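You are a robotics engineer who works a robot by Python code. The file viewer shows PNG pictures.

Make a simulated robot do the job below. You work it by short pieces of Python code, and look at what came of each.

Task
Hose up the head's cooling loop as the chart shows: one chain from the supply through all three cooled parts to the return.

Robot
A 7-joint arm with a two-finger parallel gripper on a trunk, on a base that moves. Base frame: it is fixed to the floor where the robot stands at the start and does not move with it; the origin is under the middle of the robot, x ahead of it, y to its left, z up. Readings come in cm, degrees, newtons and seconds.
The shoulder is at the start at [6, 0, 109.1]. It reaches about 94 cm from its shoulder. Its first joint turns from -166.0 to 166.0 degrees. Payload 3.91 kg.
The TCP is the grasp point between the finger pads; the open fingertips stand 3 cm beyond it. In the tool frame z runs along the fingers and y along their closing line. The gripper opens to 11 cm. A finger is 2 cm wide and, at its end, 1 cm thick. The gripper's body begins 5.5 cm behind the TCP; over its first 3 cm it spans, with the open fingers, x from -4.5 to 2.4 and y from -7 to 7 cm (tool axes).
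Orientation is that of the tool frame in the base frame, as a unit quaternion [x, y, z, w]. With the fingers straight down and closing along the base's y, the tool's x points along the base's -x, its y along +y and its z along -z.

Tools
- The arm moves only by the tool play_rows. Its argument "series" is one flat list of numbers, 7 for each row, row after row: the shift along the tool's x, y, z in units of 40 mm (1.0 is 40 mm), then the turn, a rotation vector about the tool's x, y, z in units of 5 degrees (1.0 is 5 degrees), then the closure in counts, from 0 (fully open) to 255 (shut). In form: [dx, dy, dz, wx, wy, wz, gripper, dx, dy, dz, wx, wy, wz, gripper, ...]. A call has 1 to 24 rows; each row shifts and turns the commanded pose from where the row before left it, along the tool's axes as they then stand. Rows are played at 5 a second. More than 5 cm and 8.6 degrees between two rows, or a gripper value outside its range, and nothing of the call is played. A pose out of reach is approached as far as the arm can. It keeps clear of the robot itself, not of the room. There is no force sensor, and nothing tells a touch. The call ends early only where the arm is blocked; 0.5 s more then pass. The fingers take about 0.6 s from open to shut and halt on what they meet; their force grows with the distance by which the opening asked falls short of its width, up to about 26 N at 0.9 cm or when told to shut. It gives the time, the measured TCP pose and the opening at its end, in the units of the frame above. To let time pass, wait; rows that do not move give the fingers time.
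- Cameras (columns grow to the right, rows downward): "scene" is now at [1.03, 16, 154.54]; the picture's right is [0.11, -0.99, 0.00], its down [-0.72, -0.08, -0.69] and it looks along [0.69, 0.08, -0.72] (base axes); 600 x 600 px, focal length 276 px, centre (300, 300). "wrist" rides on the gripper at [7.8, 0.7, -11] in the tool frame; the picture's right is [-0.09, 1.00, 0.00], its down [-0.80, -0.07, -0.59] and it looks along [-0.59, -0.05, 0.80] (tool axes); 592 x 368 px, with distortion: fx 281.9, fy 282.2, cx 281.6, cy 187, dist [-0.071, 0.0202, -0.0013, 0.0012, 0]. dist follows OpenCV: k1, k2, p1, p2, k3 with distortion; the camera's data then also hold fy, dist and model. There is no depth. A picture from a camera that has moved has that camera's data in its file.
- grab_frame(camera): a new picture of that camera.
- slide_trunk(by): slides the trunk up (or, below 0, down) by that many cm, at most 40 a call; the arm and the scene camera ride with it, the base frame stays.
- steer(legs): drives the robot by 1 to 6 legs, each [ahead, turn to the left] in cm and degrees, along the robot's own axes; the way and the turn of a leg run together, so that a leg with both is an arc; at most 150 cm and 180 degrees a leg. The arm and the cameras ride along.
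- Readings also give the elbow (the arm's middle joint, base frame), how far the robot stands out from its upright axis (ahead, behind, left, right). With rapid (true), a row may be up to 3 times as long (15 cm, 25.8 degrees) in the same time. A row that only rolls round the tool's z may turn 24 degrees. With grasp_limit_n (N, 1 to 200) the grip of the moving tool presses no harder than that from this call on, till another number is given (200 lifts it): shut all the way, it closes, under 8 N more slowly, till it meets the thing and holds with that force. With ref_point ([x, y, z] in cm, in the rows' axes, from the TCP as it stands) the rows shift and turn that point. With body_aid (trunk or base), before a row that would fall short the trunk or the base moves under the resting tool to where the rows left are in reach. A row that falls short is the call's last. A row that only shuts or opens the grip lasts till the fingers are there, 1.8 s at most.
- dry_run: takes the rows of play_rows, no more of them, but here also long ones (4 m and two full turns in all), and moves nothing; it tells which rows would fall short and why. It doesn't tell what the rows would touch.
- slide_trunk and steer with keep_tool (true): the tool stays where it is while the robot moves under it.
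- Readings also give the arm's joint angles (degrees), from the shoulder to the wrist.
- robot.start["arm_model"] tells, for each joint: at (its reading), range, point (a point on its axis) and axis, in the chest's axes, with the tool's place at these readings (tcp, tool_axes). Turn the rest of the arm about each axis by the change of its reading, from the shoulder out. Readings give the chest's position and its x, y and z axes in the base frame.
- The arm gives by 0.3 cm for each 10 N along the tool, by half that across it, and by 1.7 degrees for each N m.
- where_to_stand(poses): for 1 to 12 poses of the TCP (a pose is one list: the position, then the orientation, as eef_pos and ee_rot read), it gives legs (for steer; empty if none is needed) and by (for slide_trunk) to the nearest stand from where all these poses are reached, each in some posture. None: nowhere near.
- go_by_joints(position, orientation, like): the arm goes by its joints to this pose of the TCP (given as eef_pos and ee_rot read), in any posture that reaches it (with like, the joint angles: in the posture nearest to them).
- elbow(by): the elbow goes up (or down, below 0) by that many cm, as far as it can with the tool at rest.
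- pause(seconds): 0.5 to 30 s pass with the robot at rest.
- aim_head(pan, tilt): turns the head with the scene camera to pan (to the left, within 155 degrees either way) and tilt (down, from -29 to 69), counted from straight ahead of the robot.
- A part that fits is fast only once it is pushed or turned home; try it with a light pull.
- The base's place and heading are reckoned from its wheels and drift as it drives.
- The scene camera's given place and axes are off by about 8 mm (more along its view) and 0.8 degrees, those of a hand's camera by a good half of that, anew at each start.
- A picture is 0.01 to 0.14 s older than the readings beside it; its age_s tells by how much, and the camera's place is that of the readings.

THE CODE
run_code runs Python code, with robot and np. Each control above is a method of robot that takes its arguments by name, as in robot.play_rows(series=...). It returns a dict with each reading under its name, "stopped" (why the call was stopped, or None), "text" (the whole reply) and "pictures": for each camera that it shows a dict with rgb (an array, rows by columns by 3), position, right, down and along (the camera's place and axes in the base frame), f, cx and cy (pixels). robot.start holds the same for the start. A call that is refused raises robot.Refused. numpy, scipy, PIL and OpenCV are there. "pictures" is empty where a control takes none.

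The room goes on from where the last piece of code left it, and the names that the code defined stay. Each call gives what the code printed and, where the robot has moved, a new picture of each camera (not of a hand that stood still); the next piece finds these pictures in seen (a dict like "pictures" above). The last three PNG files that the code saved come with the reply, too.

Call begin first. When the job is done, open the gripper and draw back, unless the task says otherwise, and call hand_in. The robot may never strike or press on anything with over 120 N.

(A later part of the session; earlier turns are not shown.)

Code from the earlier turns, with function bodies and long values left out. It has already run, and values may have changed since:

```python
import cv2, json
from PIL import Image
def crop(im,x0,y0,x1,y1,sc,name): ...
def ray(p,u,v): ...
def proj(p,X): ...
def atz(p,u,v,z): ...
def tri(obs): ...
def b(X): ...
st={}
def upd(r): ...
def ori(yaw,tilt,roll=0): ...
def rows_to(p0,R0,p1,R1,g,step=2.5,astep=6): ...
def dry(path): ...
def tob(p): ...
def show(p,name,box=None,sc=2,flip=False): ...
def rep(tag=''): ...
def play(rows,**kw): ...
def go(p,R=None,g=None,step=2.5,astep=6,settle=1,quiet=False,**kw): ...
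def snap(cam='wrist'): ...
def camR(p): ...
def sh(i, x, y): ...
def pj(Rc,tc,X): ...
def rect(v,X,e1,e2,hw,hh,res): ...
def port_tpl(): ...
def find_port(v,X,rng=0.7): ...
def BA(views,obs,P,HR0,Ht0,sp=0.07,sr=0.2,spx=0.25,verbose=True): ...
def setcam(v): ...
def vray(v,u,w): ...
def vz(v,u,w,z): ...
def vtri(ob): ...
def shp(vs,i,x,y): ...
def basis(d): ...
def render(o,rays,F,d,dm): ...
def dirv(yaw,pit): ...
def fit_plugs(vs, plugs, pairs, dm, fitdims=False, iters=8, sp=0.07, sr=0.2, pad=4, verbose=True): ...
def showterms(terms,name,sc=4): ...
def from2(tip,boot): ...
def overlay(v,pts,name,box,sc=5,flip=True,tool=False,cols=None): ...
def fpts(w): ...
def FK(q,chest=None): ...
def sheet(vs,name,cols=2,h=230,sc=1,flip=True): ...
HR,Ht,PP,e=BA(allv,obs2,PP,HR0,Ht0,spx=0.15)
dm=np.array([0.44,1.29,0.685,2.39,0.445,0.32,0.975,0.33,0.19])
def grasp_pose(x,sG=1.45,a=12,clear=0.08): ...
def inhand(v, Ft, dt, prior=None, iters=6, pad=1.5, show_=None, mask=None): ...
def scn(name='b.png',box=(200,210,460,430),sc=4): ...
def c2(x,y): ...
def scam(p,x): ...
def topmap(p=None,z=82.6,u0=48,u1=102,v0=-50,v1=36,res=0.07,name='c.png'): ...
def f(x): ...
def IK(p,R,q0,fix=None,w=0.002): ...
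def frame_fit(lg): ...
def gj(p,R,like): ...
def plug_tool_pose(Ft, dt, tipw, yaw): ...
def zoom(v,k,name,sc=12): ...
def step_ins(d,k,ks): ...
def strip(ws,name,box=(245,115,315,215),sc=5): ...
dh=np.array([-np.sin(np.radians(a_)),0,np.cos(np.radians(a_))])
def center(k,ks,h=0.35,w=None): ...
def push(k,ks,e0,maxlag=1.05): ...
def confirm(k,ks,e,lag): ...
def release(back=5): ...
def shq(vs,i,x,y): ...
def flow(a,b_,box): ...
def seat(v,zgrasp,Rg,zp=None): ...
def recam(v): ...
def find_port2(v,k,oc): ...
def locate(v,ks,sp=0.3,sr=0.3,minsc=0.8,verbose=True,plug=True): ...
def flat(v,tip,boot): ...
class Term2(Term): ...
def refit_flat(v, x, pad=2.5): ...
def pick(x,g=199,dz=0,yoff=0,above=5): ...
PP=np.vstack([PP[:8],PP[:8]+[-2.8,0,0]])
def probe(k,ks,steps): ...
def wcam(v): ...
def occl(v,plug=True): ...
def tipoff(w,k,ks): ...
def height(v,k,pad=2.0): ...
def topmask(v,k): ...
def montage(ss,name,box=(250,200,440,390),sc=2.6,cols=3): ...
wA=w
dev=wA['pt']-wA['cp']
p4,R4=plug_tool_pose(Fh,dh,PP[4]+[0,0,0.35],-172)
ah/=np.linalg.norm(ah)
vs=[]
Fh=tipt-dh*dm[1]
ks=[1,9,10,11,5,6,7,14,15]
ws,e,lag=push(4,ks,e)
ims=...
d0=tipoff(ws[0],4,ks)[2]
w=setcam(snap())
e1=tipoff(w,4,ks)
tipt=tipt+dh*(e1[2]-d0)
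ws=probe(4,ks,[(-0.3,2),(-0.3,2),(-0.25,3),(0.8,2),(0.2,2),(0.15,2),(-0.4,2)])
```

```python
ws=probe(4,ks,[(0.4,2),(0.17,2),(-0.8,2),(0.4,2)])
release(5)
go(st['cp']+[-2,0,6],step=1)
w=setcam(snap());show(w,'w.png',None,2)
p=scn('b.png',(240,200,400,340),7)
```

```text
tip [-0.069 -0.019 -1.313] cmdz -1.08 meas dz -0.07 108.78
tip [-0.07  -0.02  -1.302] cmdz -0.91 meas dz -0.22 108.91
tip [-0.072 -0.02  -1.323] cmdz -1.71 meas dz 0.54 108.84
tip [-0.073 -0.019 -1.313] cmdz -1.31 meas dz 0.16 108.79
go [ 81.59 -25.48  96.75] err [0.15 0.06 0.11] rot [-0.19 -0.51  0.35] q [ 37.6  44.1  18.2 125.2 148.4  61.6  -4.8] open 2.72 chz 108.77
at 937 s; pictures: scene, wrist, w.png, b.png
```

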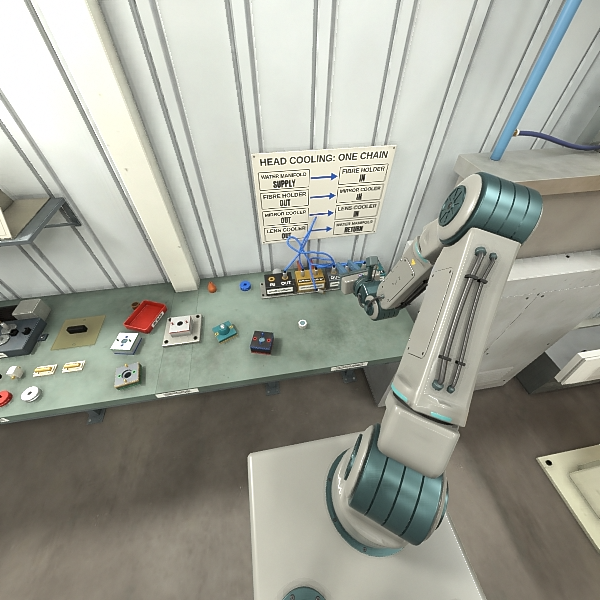

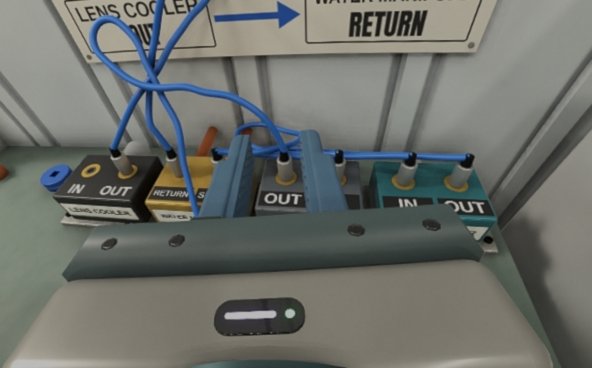

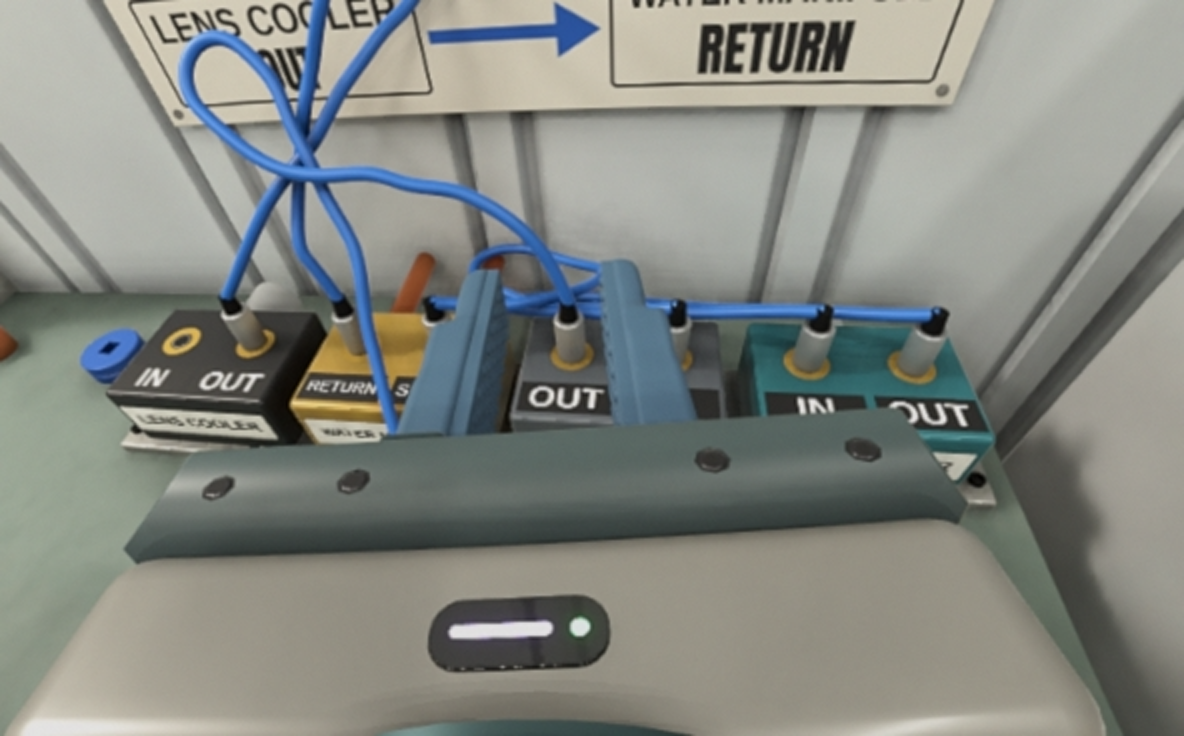

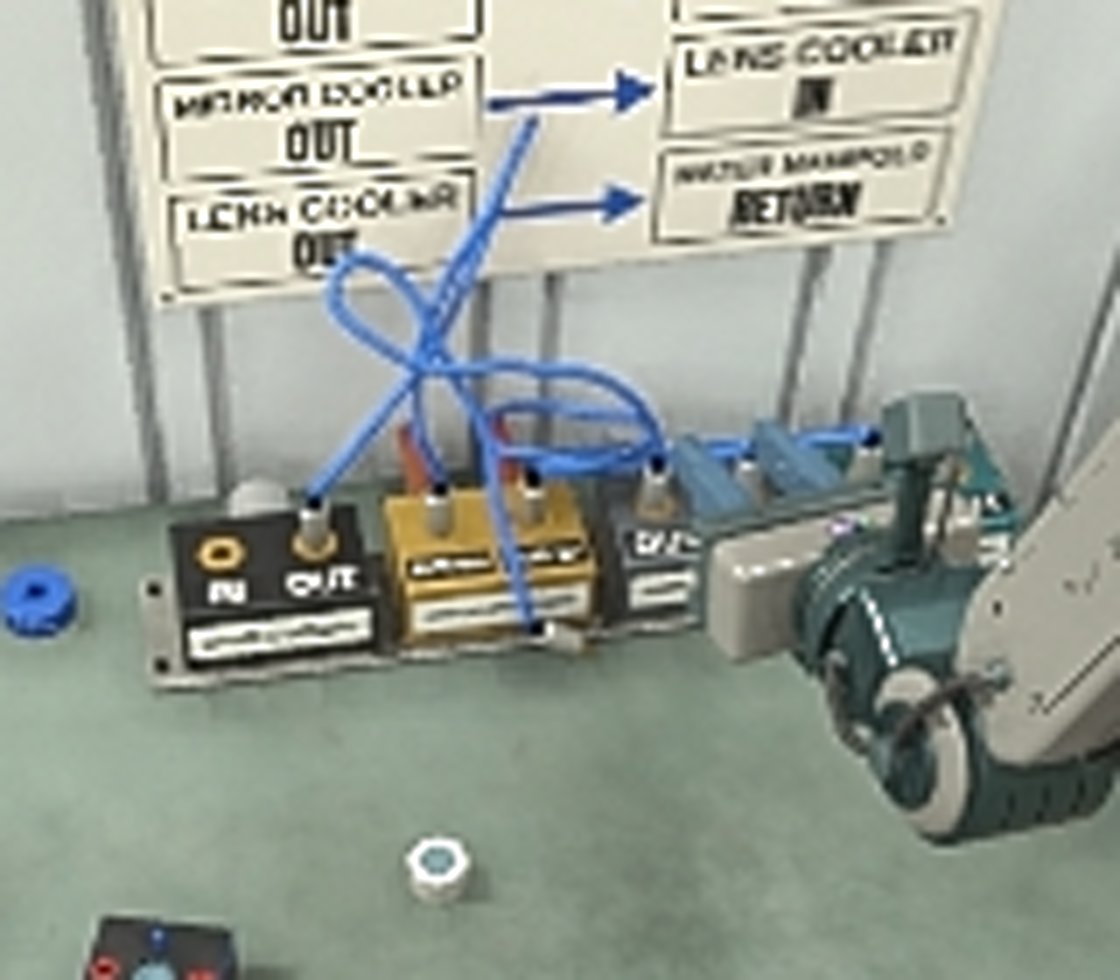

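```python
path=[((76,-25,95),ori(-172,-35)),((75,-17,93),ori(-172,-30))]
r=dry(path)
vs=[]
for p,R in path:
    go(p,R,step=1.5,astep=5,settle=2);vs.append(setcam(snap()))
sheet(vs,'sh.png',cols=1,h=230,flip=False,sc=2.2)
```

```text
every row is in reach
go [ 76. -25.  95.] err [ 0.14  0.22 -0.14] rot [-0.27 -0.58  0.11] q [ 39.7  30.6  25.7 123.3 139.6   4.5  12.8] open 2.72 chz 108.77
go [ 75. -17.  93.] err [0.26 0.17 0.12] rot [-0.02 -0.53  0.15] q [ 15.9  28.9  10.7 125.3 143.2   4.1  22.1] open 2.72 chz 108.81
at 941 s; pictures: scene, wrist, sh.png
```

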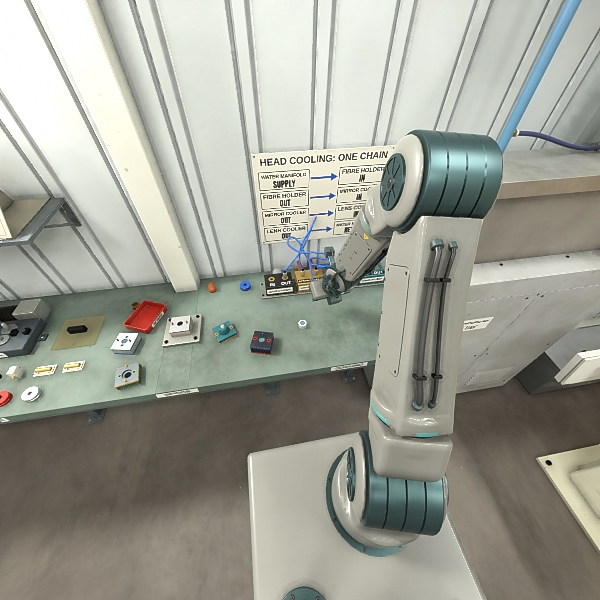

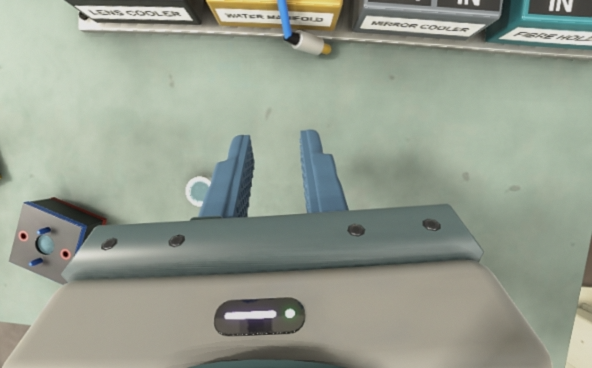

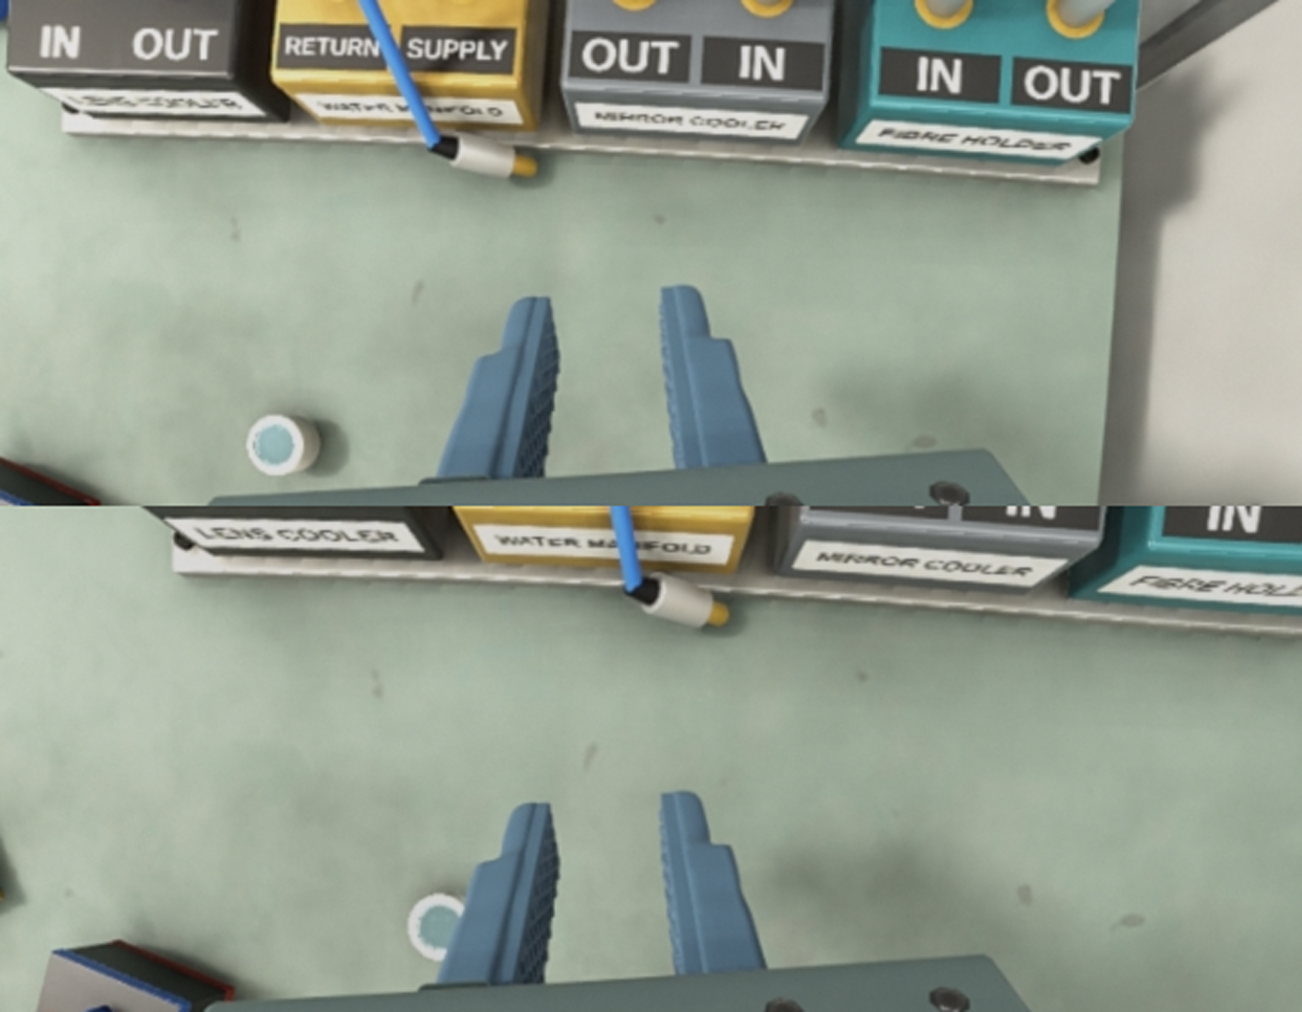

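```python
a,b=vs
def T2(p1,p2): 
    return vtri([a,b],[(p1[0]/2.2,p1[1]/2.2),(p2[0]/2.2,(p2[1]-506)/2.2)])
try:
    for p1,p2 in [((537,167),(729,615)),((433,146),(632,591))]: print(T2(p1,p2))
except Exception as ex: print(ex)
```

```text
(vs, plugs, pairs, dm, fitdims=False, iters=8, sp=0.07, sr=0.2, pad=4, verbose=True)
vtri() takes 1 positional argument but 2 were given
at 941 s; pictures: none, as the robot has not moved
```

```python
def T2(p1,p2): return vtri([(a,p1[0]/2.2,p1[1]/2.2),(b,p2[0]/2.2,(p2[1]-506)/2.2)])
for p1,p2 in [((537,167),(729,615)),((433,146),(632,591))]: print(T2(p1,p2))
path=[((77,-14,93),ori(-170,-62)),((77,-22,93),ori(-160,-62))]
r=dry(path)
vs2=[]
for p,R in path:
    go(p,R,step=1.5,astep=5,settle=2);vs2.append(setcam(snap()))
sheet(vs2,'sh.png',cols=1,h=230,flip=False,sc=2.2)
```

```text
(array([ 85.272, -20.463,  82.347]), [array([0. , 1.5]), array([ 0.1, -1.7])])
(array([ 84.943, -16.784,  85.07 ]), [array([0.2, 2. ]), array([ 0.1, -2.4])])
every row is in reach
go [ 77. -14.  93.] err [0.02 0.02 0.07] rot [-0.31 -0.33 -0.1 ] q [ -2.5  37.7  -9.  135.  162.4  56.5   8.1] open 2.72 chz 108.76
go [ 77. -22.  93.] err [ 0.22 -0.05 -0.15] rot [-0.33 -0.36  0.32] q [ 11.7  40.  -12.5 128.7 132.4  59.2  15.6] open 2.72 chz 108.76
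at 945 s; pictures: scene, wrist, sh.png
```

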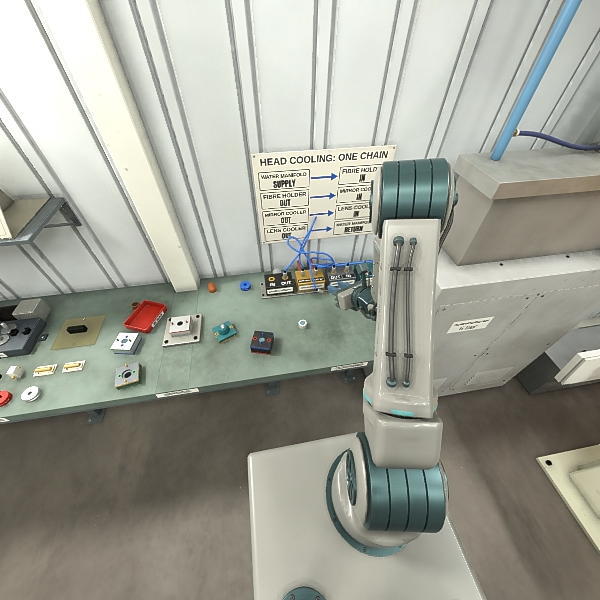

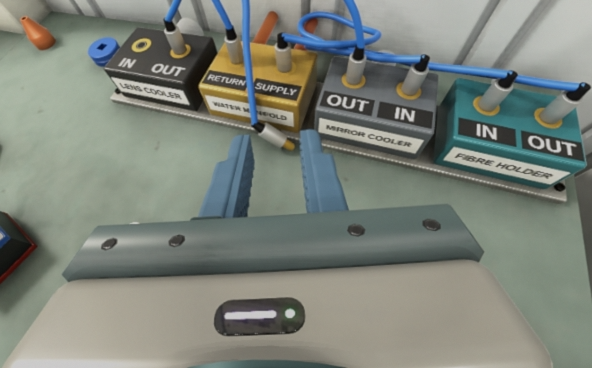

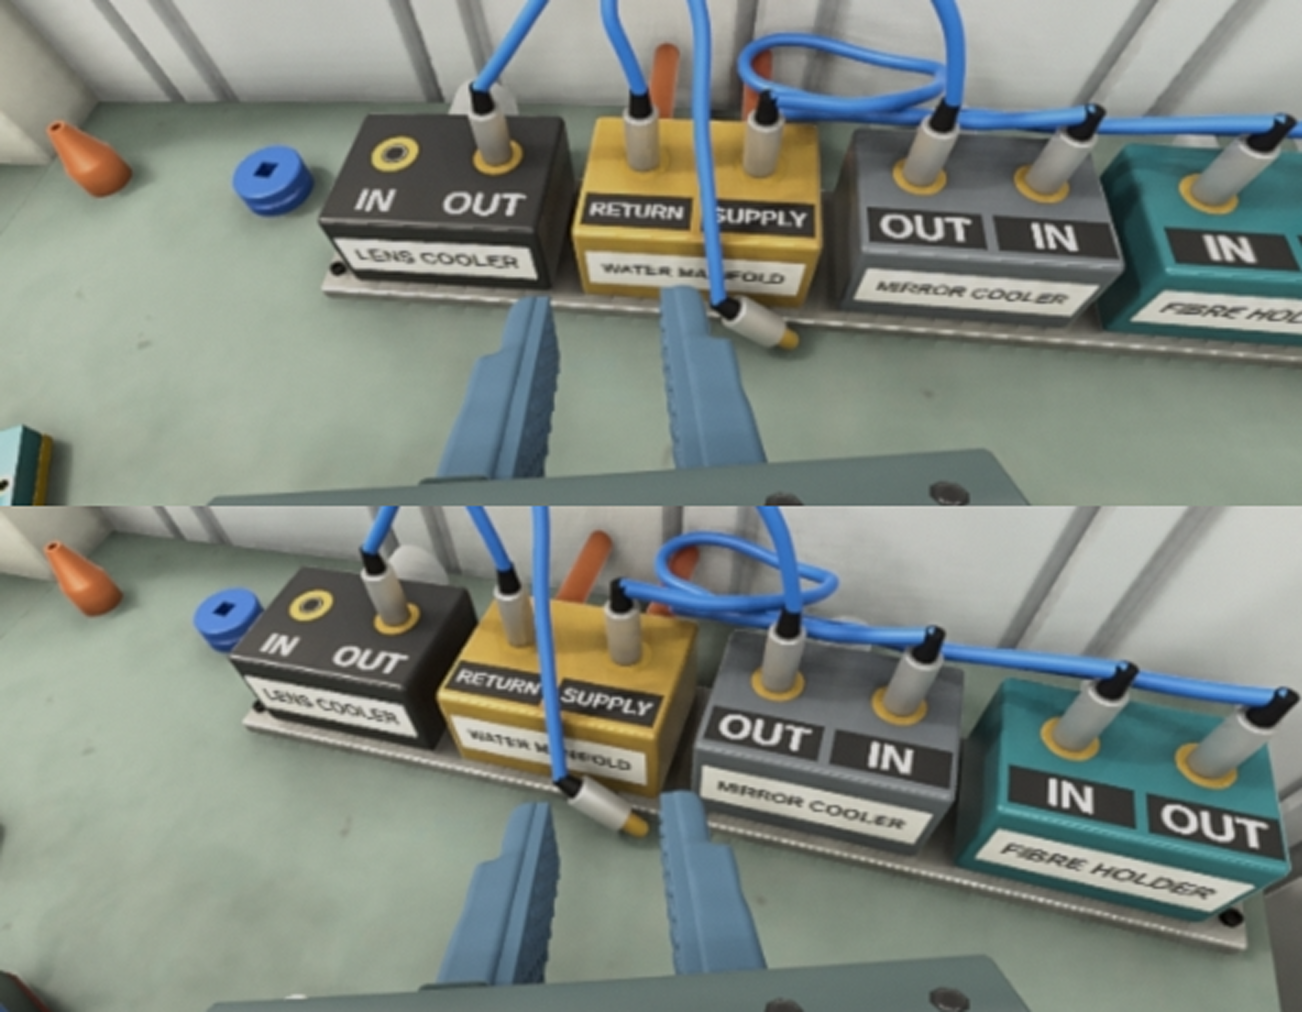

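```python
for x in vs2:
    locate(x,[0,1,4,5,6,8,9,12,13,14,15],plug=False,verbose=False);locate(x,[0,1,4,5,6,8,9,12,13,14,15],plug=False)
a,b=vs2
print(T2((797,343),(645,830)),T2((720,305),(561,780)))
def hose_x(v,y,x0,r=7):
    g=v['rgb'][y].astype(float);s=np.clip(g[:,2]-g[:,0]-40,0,None);xs=np.arange(int(x0-r),int(x0+r+1));return (s[xs]*xs).sum()/s[xs].sum()
def trace(v,x0,y0,y1):
    out=[];x=x0
    for y in range(y0,y1,-2):
        x=hose_x(v,y,x);out.append((x,y))
    return np.array(out)
ca=trace(a,326,132,2);cb=trace(b,254,118,2)
HD=[]
for q in ca[::6]:
    best=min(((abs(np.interp(uv[1],cb[::-1,1],cb[::-1,0])-uv[0]),P) for z in np.arange(84,100,.03) for P in [vz(a,*q,z)] for uv in [pj(b['Rc'],b['tc'],P)[0]]),key=lambda t:t[0])
    print(q,best[1],round(best[0],2));HD.append(best[1])
```

```text
loc [(0, 0.99, 1.0), (1, 0.98, 0.47), (4, 0.9, 0.48), (5, 0.91, 0.49), (6, 0.99, 0.5), (8, 0.97, 1.0), (9, 0.98, 1.0), (12, 0.98, 1.0), (13, 0.99, 1.0), (14, 0.98, 1.0)] dev [ 0.115  0.068  0.022 -0.269 -0.596 -0.193] res px 0.32
loc [(0, 0.99, 1.0), (1, 0.96, 0.46), (4, 0.91, 0.49), (5, 0.9, 0.49), (6, 0.98, 0.5), (8, 0.93, 1.0), (9, 0.95, 1.0), (12, 0.98, 1.0), (13, 0.99, 1.0), (14, 0.99, 1.0), (15, 0.99, 1.0)] dev [ 0.182 -0.043 -0.202 -0.261 -0.646  0.116] res px 0.29
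(array([ 85.504, -20.153,  82.479]), [array([ 0. , -0.6]), array([-0.1,  0.5])]) (array([ 85.347, -16.668,  85.039]), [array([ 0. , -0.5]), array([-0.1,  0.5])])
[325.761 132.   ] [ 85.671 -16.485  85.47 ] 0.04
[324.551 120.   ] [ 86.236 -16.288  86.37 ] 0.03
[323.273 108.   ] [ 86.8   -16.094  87.21 ] 0.07
[322.396  96.   ] [ 87.23  -15.941  88.14 ] 0.02
[320.962  84.   ] [ 87.839 -15.749  88.83 ] 0.07
[319.7  72. ] [ 88.349 -15.579  89.58 ] 0.08
[318.614  60.   ] [ 88.814 -15.429  90.33 ] 0.05
[318.125  48.   ] [ 89.31  -15.328  91.02 ] 0.0
[318.544  36.   ] [ 89.724 -15.3    91.74 ] 0.11
[318.8  24. ] [ 90.219 -15.258  92.37 ] 0.04
[318.446  12.   ] [ 90.673 -15.175  93.   ] 0.04
at 945 s; pictures: none, as the robot has not moved
```

```python
Hp=np.array([87.75,-15.78,88.75]);Rp=ori(-162,-55)
pp=Hp-Rp[:,2]*2.35-np.array([0.15,0,-0.1])
ah=np.array([np.cos(np.radians(18)),np.sin(np.radians(18)),0])
r=dry([(pp-Rp[:,2]*4,Rp),(pp,Rp),(pp+[0,0,3.2]-ah*10,Rp),(pp+[0,0,-2.3]-ah*6,Rp)])
go(pp-Rp[:,2]*4,Rp,g=212,step=1.2,astep=4,settle=2)
w0=setcam(snap())
go(pp-Rp[:,2]*1.3,Rp,step=.7,settle=2)
w=setcam(snap())
overlay(w,[Hp]+HD[:8],'o.png',(200,60,360,220),5,flip=False)
```

```text
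every row is in reach
go [ 82.65 -17.39  92.49] err [ 0.3   0.14 -0.05] rot [ 0.   -0.35 -0.1 ] q [  3.8  40.   -9.7 120.3 138.   42.4  21.8] open 1.84 chz 108.76
go [ 84.76 -16.7   90.94] err [ 0.33 -0.12 -0.01] rot [-0.05 -0.4   0.03] q [  3.2  43.6  -9.2 116.1 139.1  41.5  22.2] open 1.84 chz 108.76
at 948 s; pictures: scene, wrist, o.png
```

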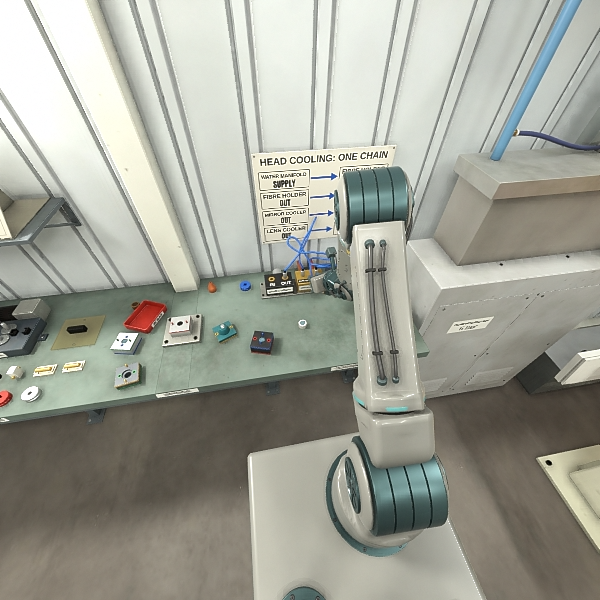

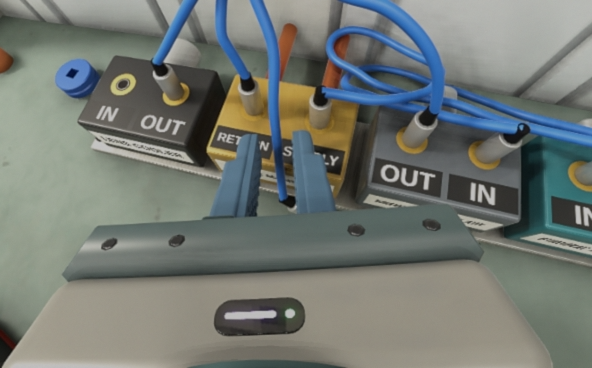

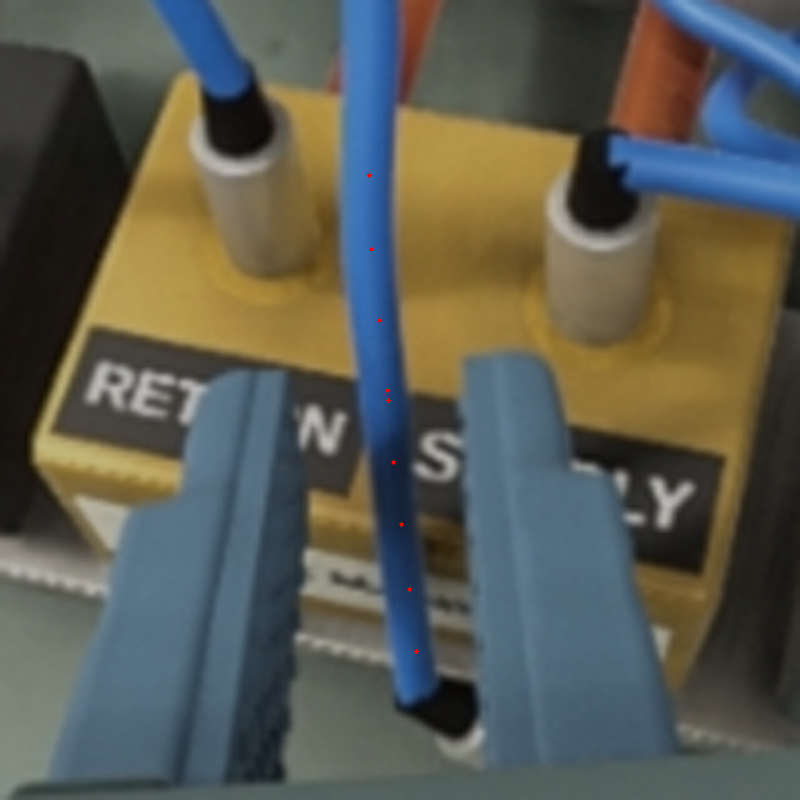

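```python
go(pp,Rp,step=.5,settle=1,quiet=True)
go(pp,Rp,g=246,settle=4)
vs=[snap()];ss=[snap('scene')]
go(pp+[0,0,2.0]-ah*3,Rp,step=.6,quiet=True);vs.append(snap());ss.append(snap('scene'))
go(pp+[0,0,3.2]-ah*9.5,Rp,step=.8,settle=5);vs.append(setcam(snap()));ss.append(snap('scene'))
montage(ss,'b.png',box=(260,220,400,350),sc=3.5);sheet(vs,'sh.png',h=260,flip=False)
```

```text
go [ 85.77 -16.37  90.2 ] err [ 0.37 -0.03  0.06] rot [-0.16 -0.5  -0.04] q [  2.8  45.4  -8.9 113.7 139.6  40.8  22.4] open 0.58 chz 108.76
go [ 76.73 -19.31  93.4 ] err [ 0.21  0.03 -0.14] rot [-0.16 -0.5  -0.04] q [  6.2  35.6 -11.9 130.3 136.3  48.   18.3] open 0.58 chz 108.76
at 955 s; pictures: scene, wrist, b.png, sh.png
```

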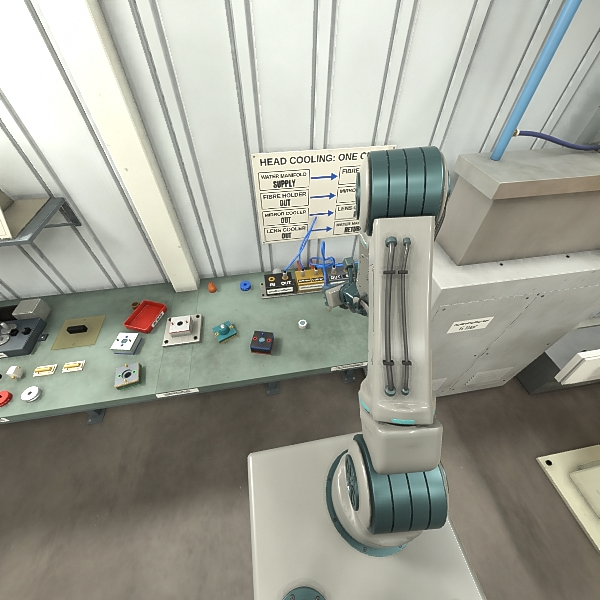

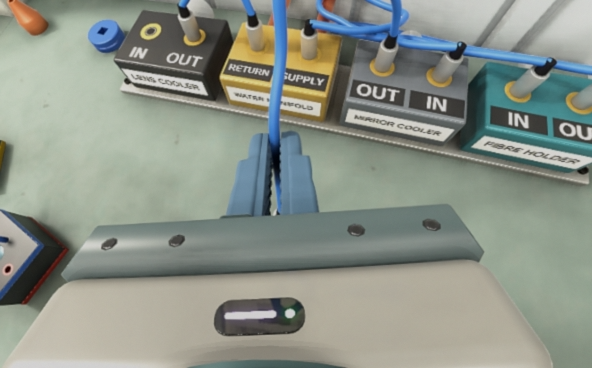

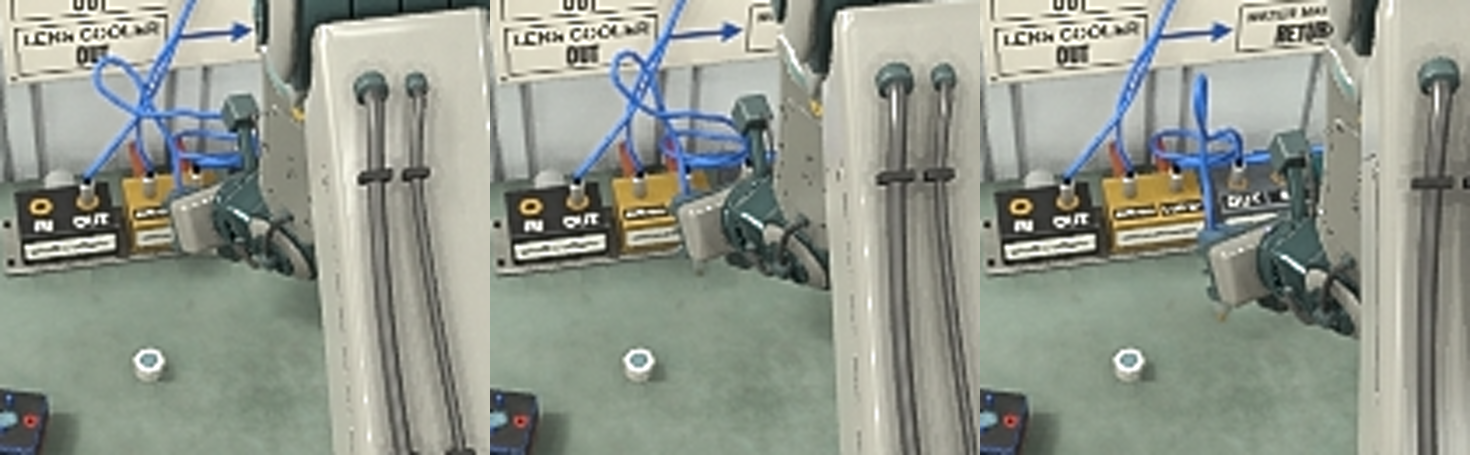

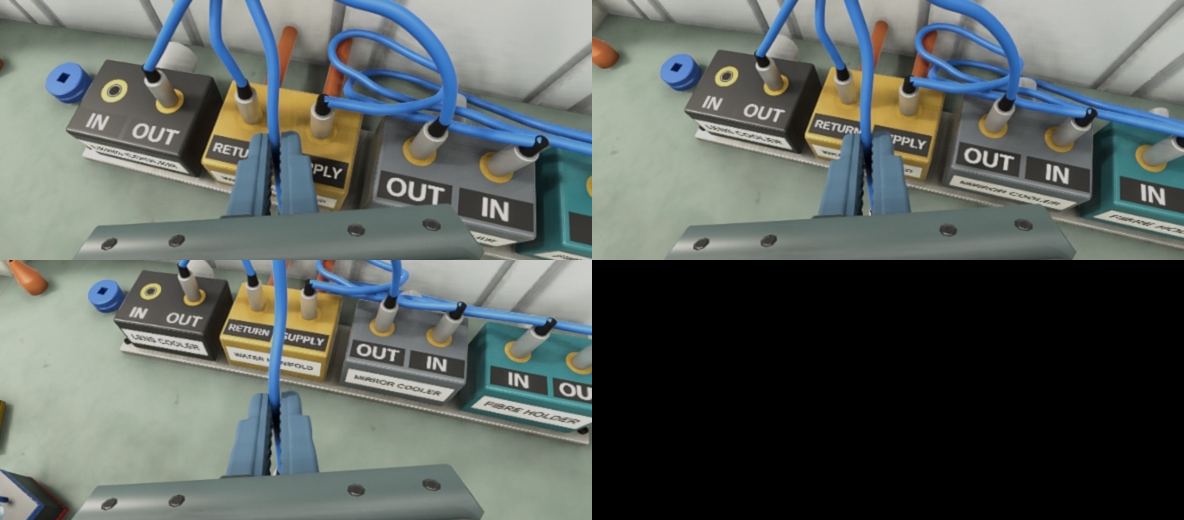

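```python
p0=st['cp']-ah*2.5
go(p0,step=.5,quiet=True)
robot.pause(seconds=6)
ss=[snap('scene')]
for f,dz in [(0,-1.4),(1.0,-2.0),(2.5,-2.7),(3.7,-4.0),(4.4,-5.4)]:
    go(p0+ah*f+[0,0,dz],step=.4,settle=0 if dz>-5 else 2,quiet=True)
ss.append(snap('scene'));vs=[snap()]
go(st['cp'],g=212,settle=5);vs.append(snap())
go(st['cp']-Rp[:,2]*4+[0,0,1.5],step=.8,settle=3);vs.append(setcam(snap()));ss.append(snap('scene'))
montage(ss,'b.png',box=(260,220,400,350),sc=3.5);sheet(vs,'sh.png',h=260,flip=False)
```

```text
go [ 78.54 -18.72  88.  ] err [ 0.24  0.1  -0.09] rot [-0.1  -0.5  -0.13] q [  5.4  45.  -11.1 125.7 141.3  51.6  14.7] open 1.85 chz 108.76
go [ 75.42 -19.74  91.79] err [ 0.15 -0.   -0.22] rot [-0.1  -0.5  -0.13] q [  7.   37.7 -12.3 131.9 137.3  51.3  15.6] open 1.85 chz 108.76
at 975 s; pictures: scene, wrist, b.png, sh.png
```

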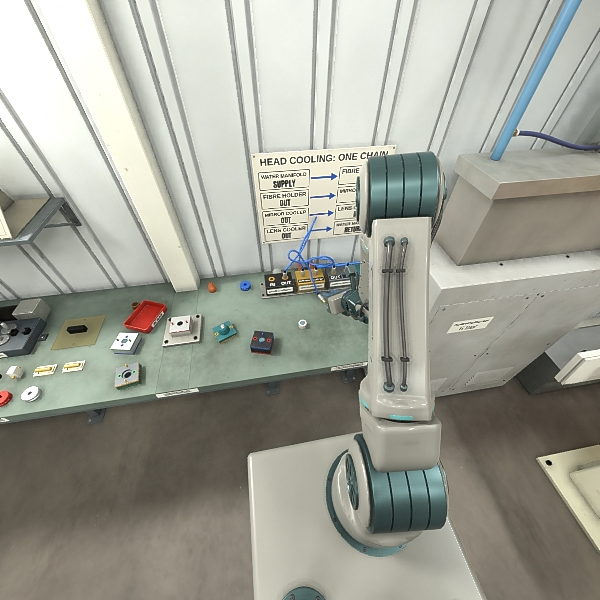

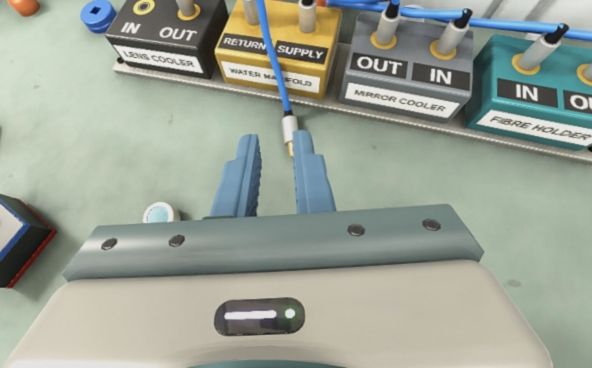

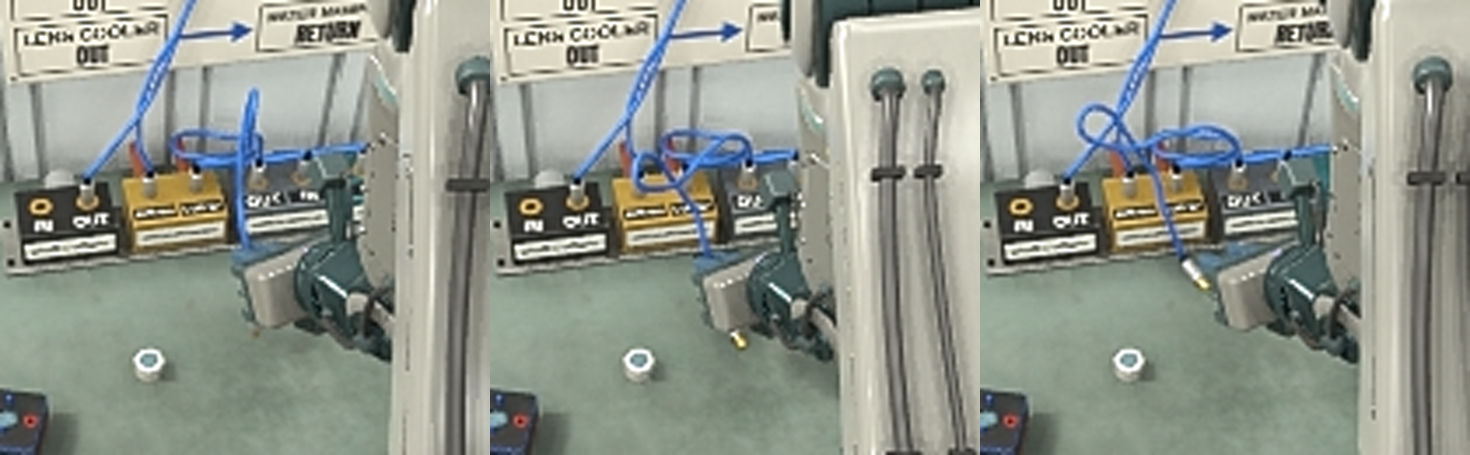

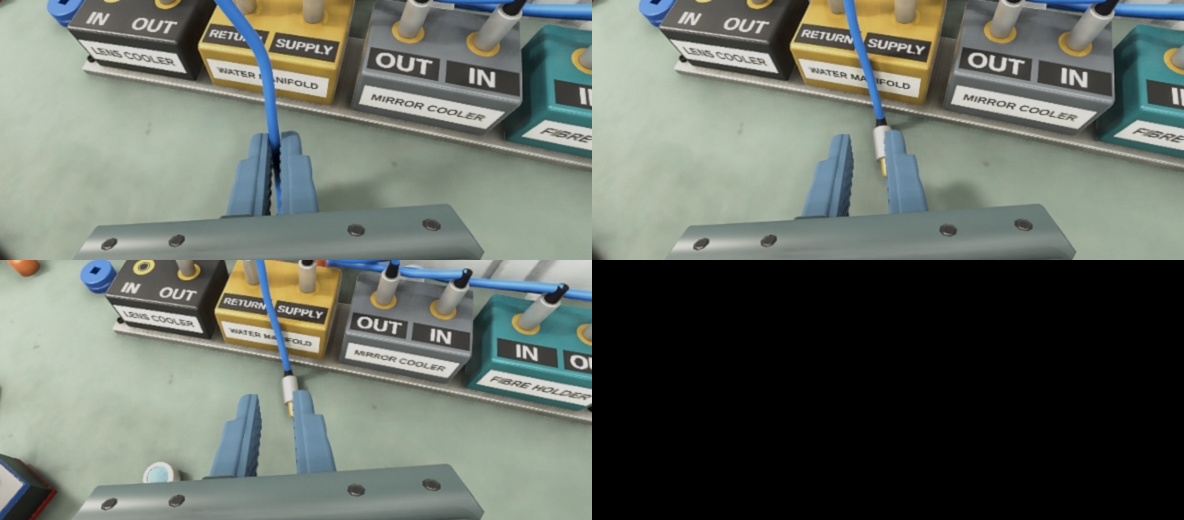

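```python
path=[((75,-15.5,92),ori(-168,-45)),((74.5,-24,92),ori(-150,-45))]
r=dry(path)
vs2=[]
for p,R in path:
    go(p,R,g=199,step=1.2,astep=4,settle=3);x=setcam(snap());vs2.append(x)
    locate(x,[0,1,4,5,6,8,9,10,11,12,13,14,15],plug=False,verbose=False);locate(x,[0,1,4,5,6,8,9,10,11,12,13,14,15],plug=False)
sheet(vs2,'sh.png',cols=1,h=230,flip=False,sc=2.2)
```

```text
every row is in reach
go [ 75.  -15.5  92. ] err [ 0.11  0.2  -0.32] rot [-0.11 -0.36  0.27] q [ -2.8  32.7 -11.5 132.7 148.2  34.   18.5] open 2.43 chz 108.76
loc [(4, 0.97, 0.34), (5, 0.94, 0.4), (6, 0.98, 0.41), (8, 0.96, 0.79), (9, 0.99, 0.91), (10, 0.99, 1.0), (11, 0.99, 1.0), (12, 0.98, 1.0), (13, 0.99, 1.0), (14, 0.98, 0.79)] dev [ 0.173  0.311 -0.248 -0.085 -0.477  0.079] res px 0.19
go [ 74.5 -24.   92. ] err [-0.01 -0.12  0.01] rot [-0.27 -0.49 -0.06] q [ 17.2  35.4 -10.  124.3 104.3  41.5  30.2] open 2.43 chz 108.76
loc [(4, 0.97, 0.35), (5, 0.92, 0.49), (6, 0.98, 0.5), (11, 0.99, 0.48), (12, 0.98, 1.0), (13, 0.99, 1.0), (14, 0.99, 1.0), (15, 0.99, 1.0)] dev [ 0.126 -0.055 -0.103 -0.164 -0.641 -0.007] res px 0.28
at 979 s; pictures: scene, wrist, sh.png
```

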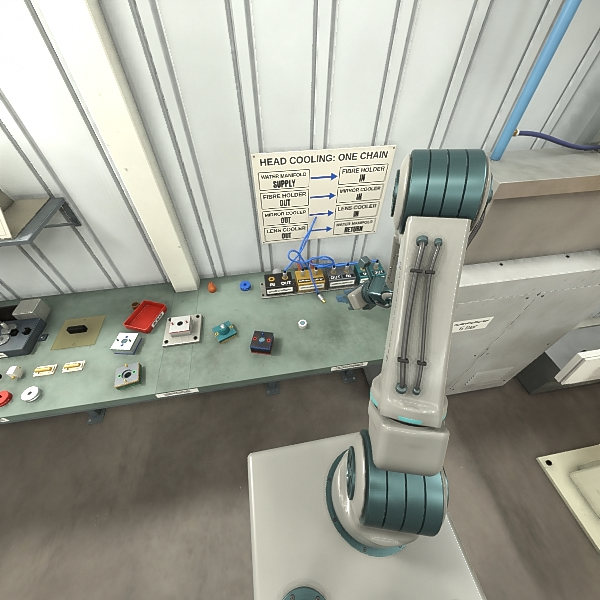

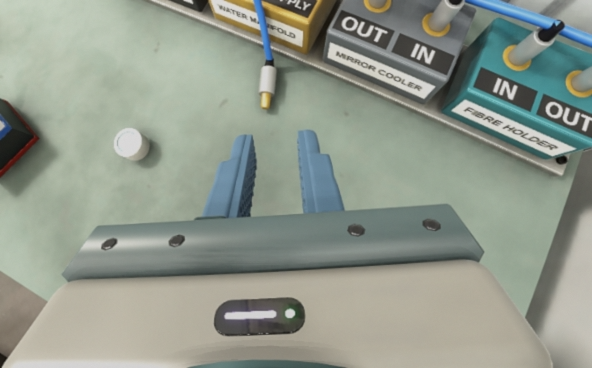

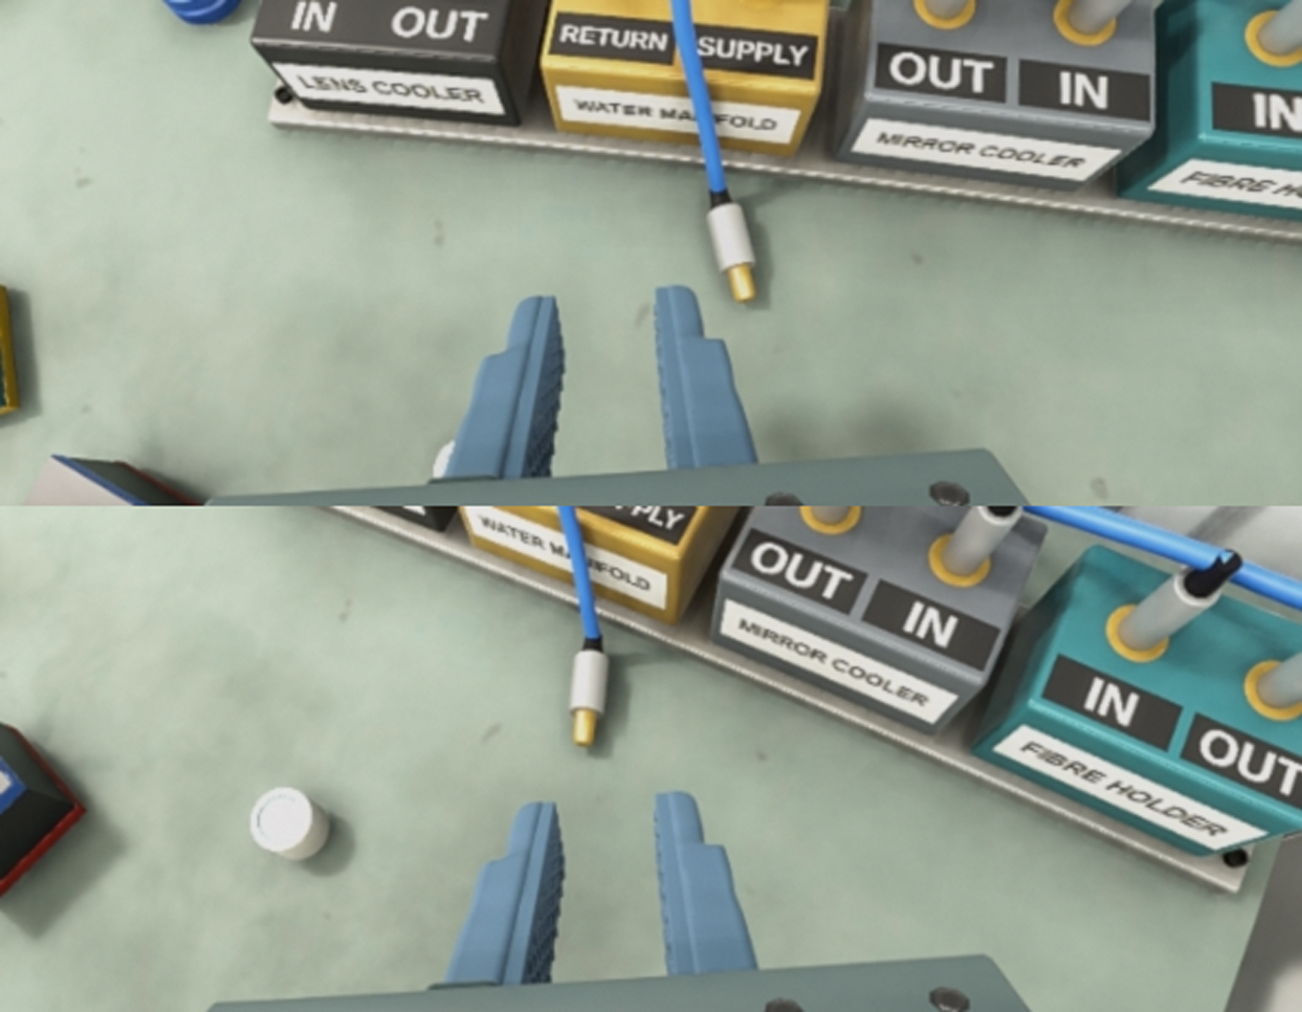

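```python
a,b=vs2
t_,b_=T2((744,297),(583,742)),T2((718,194),(593,642));print(t_,b_)
xa,_=refit_flat(a,flat(a,(338,136),(326,88)))
xb,_=refit_flat(b,flat(b,(265,108),(269.5,61.5)))
ca=trace(a,325,82,2);cb=trace(b,268,56,2)
for q in ca[::8]:
    best=min(((abs(np.interp(uv[1],cb[::-1,1],cb[::-1,0])-uv[0]),P) for z in np.arange(82.5,100,.03) for P in [vz(a,*q,z)] for uv in [pj(b['Rc'],b['tc'],P)[0]] if uv[1]>0 or z<83),key=lambda t:t[0])
    print(q,best[1],round(best[0],2))
p,R,zg=grasp_pose(xb);print(p,zg,'cam',p+R@Ht)
r=dry([(p+[-2,0,7],R),(p,R)])
p=scn('b.png',(260,220,400,340),7)
```

```text
(array([ 81.084, -18.993,  82.408]), [array([ 0., -0.]), array([-0.,  0.])]) (array([ 85.062, -17.464,  82.771]), [array([-0.,  0.]), array([ 0., -0.])])
flat fit [  82.131  -18.588   82.67  -159.019    0.   ] rms 5.3
flat fit [  82.129  -18.591   82.67  -157.363    0.   ] rms 6.0
[325.26  82.  ] [ 85.259 -17.282  83.43 ] 0.0
[322.213  66.   ] [ 85.826 -16.836  84.84 ] 0.01
[318.974  50.   ] [ 86.329 -16.418  86.13 ] 0.03
[315.189  34.   ] [ 86.784 -16.001  87.3  ] 0.06
[311.43  18.  ] [ 91.766 -15.286  82.98 ] 23.47
[ 83.942 -17.835  85.092] 2.4764713333671953 cam [ 93.716 -14.806  95.045]
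every row is in reach
at 979 s; pictures: scene, wrist, b.png
```

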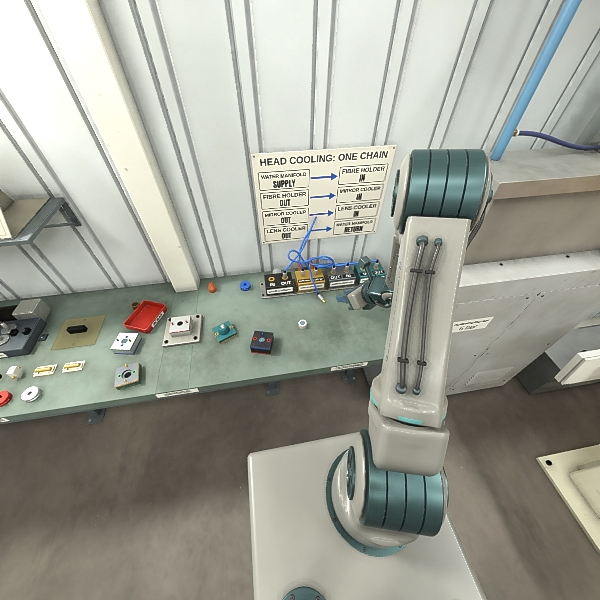

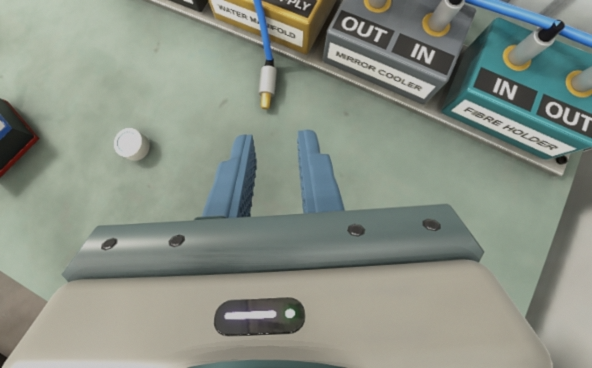

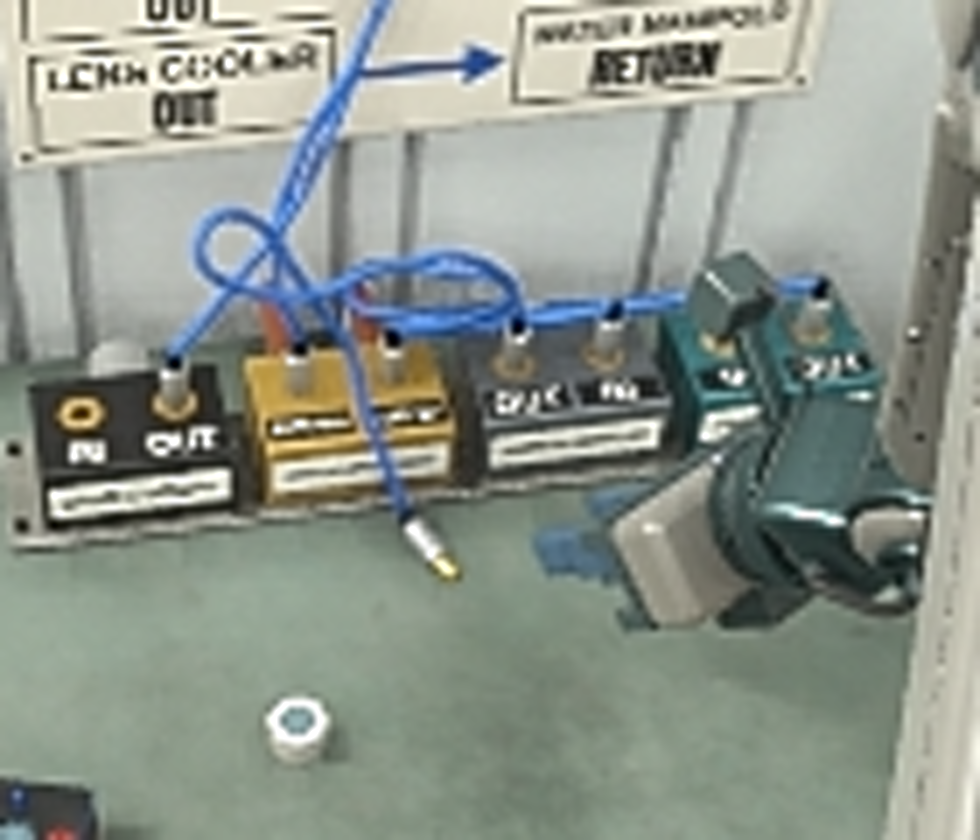

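```python
x=(xa+xb)/2
p,R,zg=grasp_pose(x,a=-26);print(p,zg,p+R@Ht)
dev=np.array([0.15,0.05,-0.05])
go(p-dev-R[:,2]*5,R,g=199,step=1.2,astep=4,quiet=True)
go(p-dev-R[:,2]*1.6,R,step=.7,settle=2)
v=setcam(snap());x2,T=refit_flat(v,x);print('in tool',v['cR'].T@(x2[:3]-v['cp']))
show(v,'w.png',(180,40,380,220),4)
p_=scn('b.png',(260,220,400,340),6)
```

```text
[ 82.382 -18.488  85.085] 2.6866591914237343 [ 84.505 -18.68   99.199]
go [ 81.58 -18.8   86.57] err [ 0.22  0.06 -0.04] rot [ 0.   -0.45 -0.01] q [  1.8  44.3 -10.7 107.5  77.2  20.3  78.8] open 2.43 chz 108.99
flat fit [  81.826  -18.739   82.67  -158.465    0.   ] rms 14.0
in tool [-1.487  0.035  3.617]
at 983 s; pictures: scene, wrist, w.png, b.png
```

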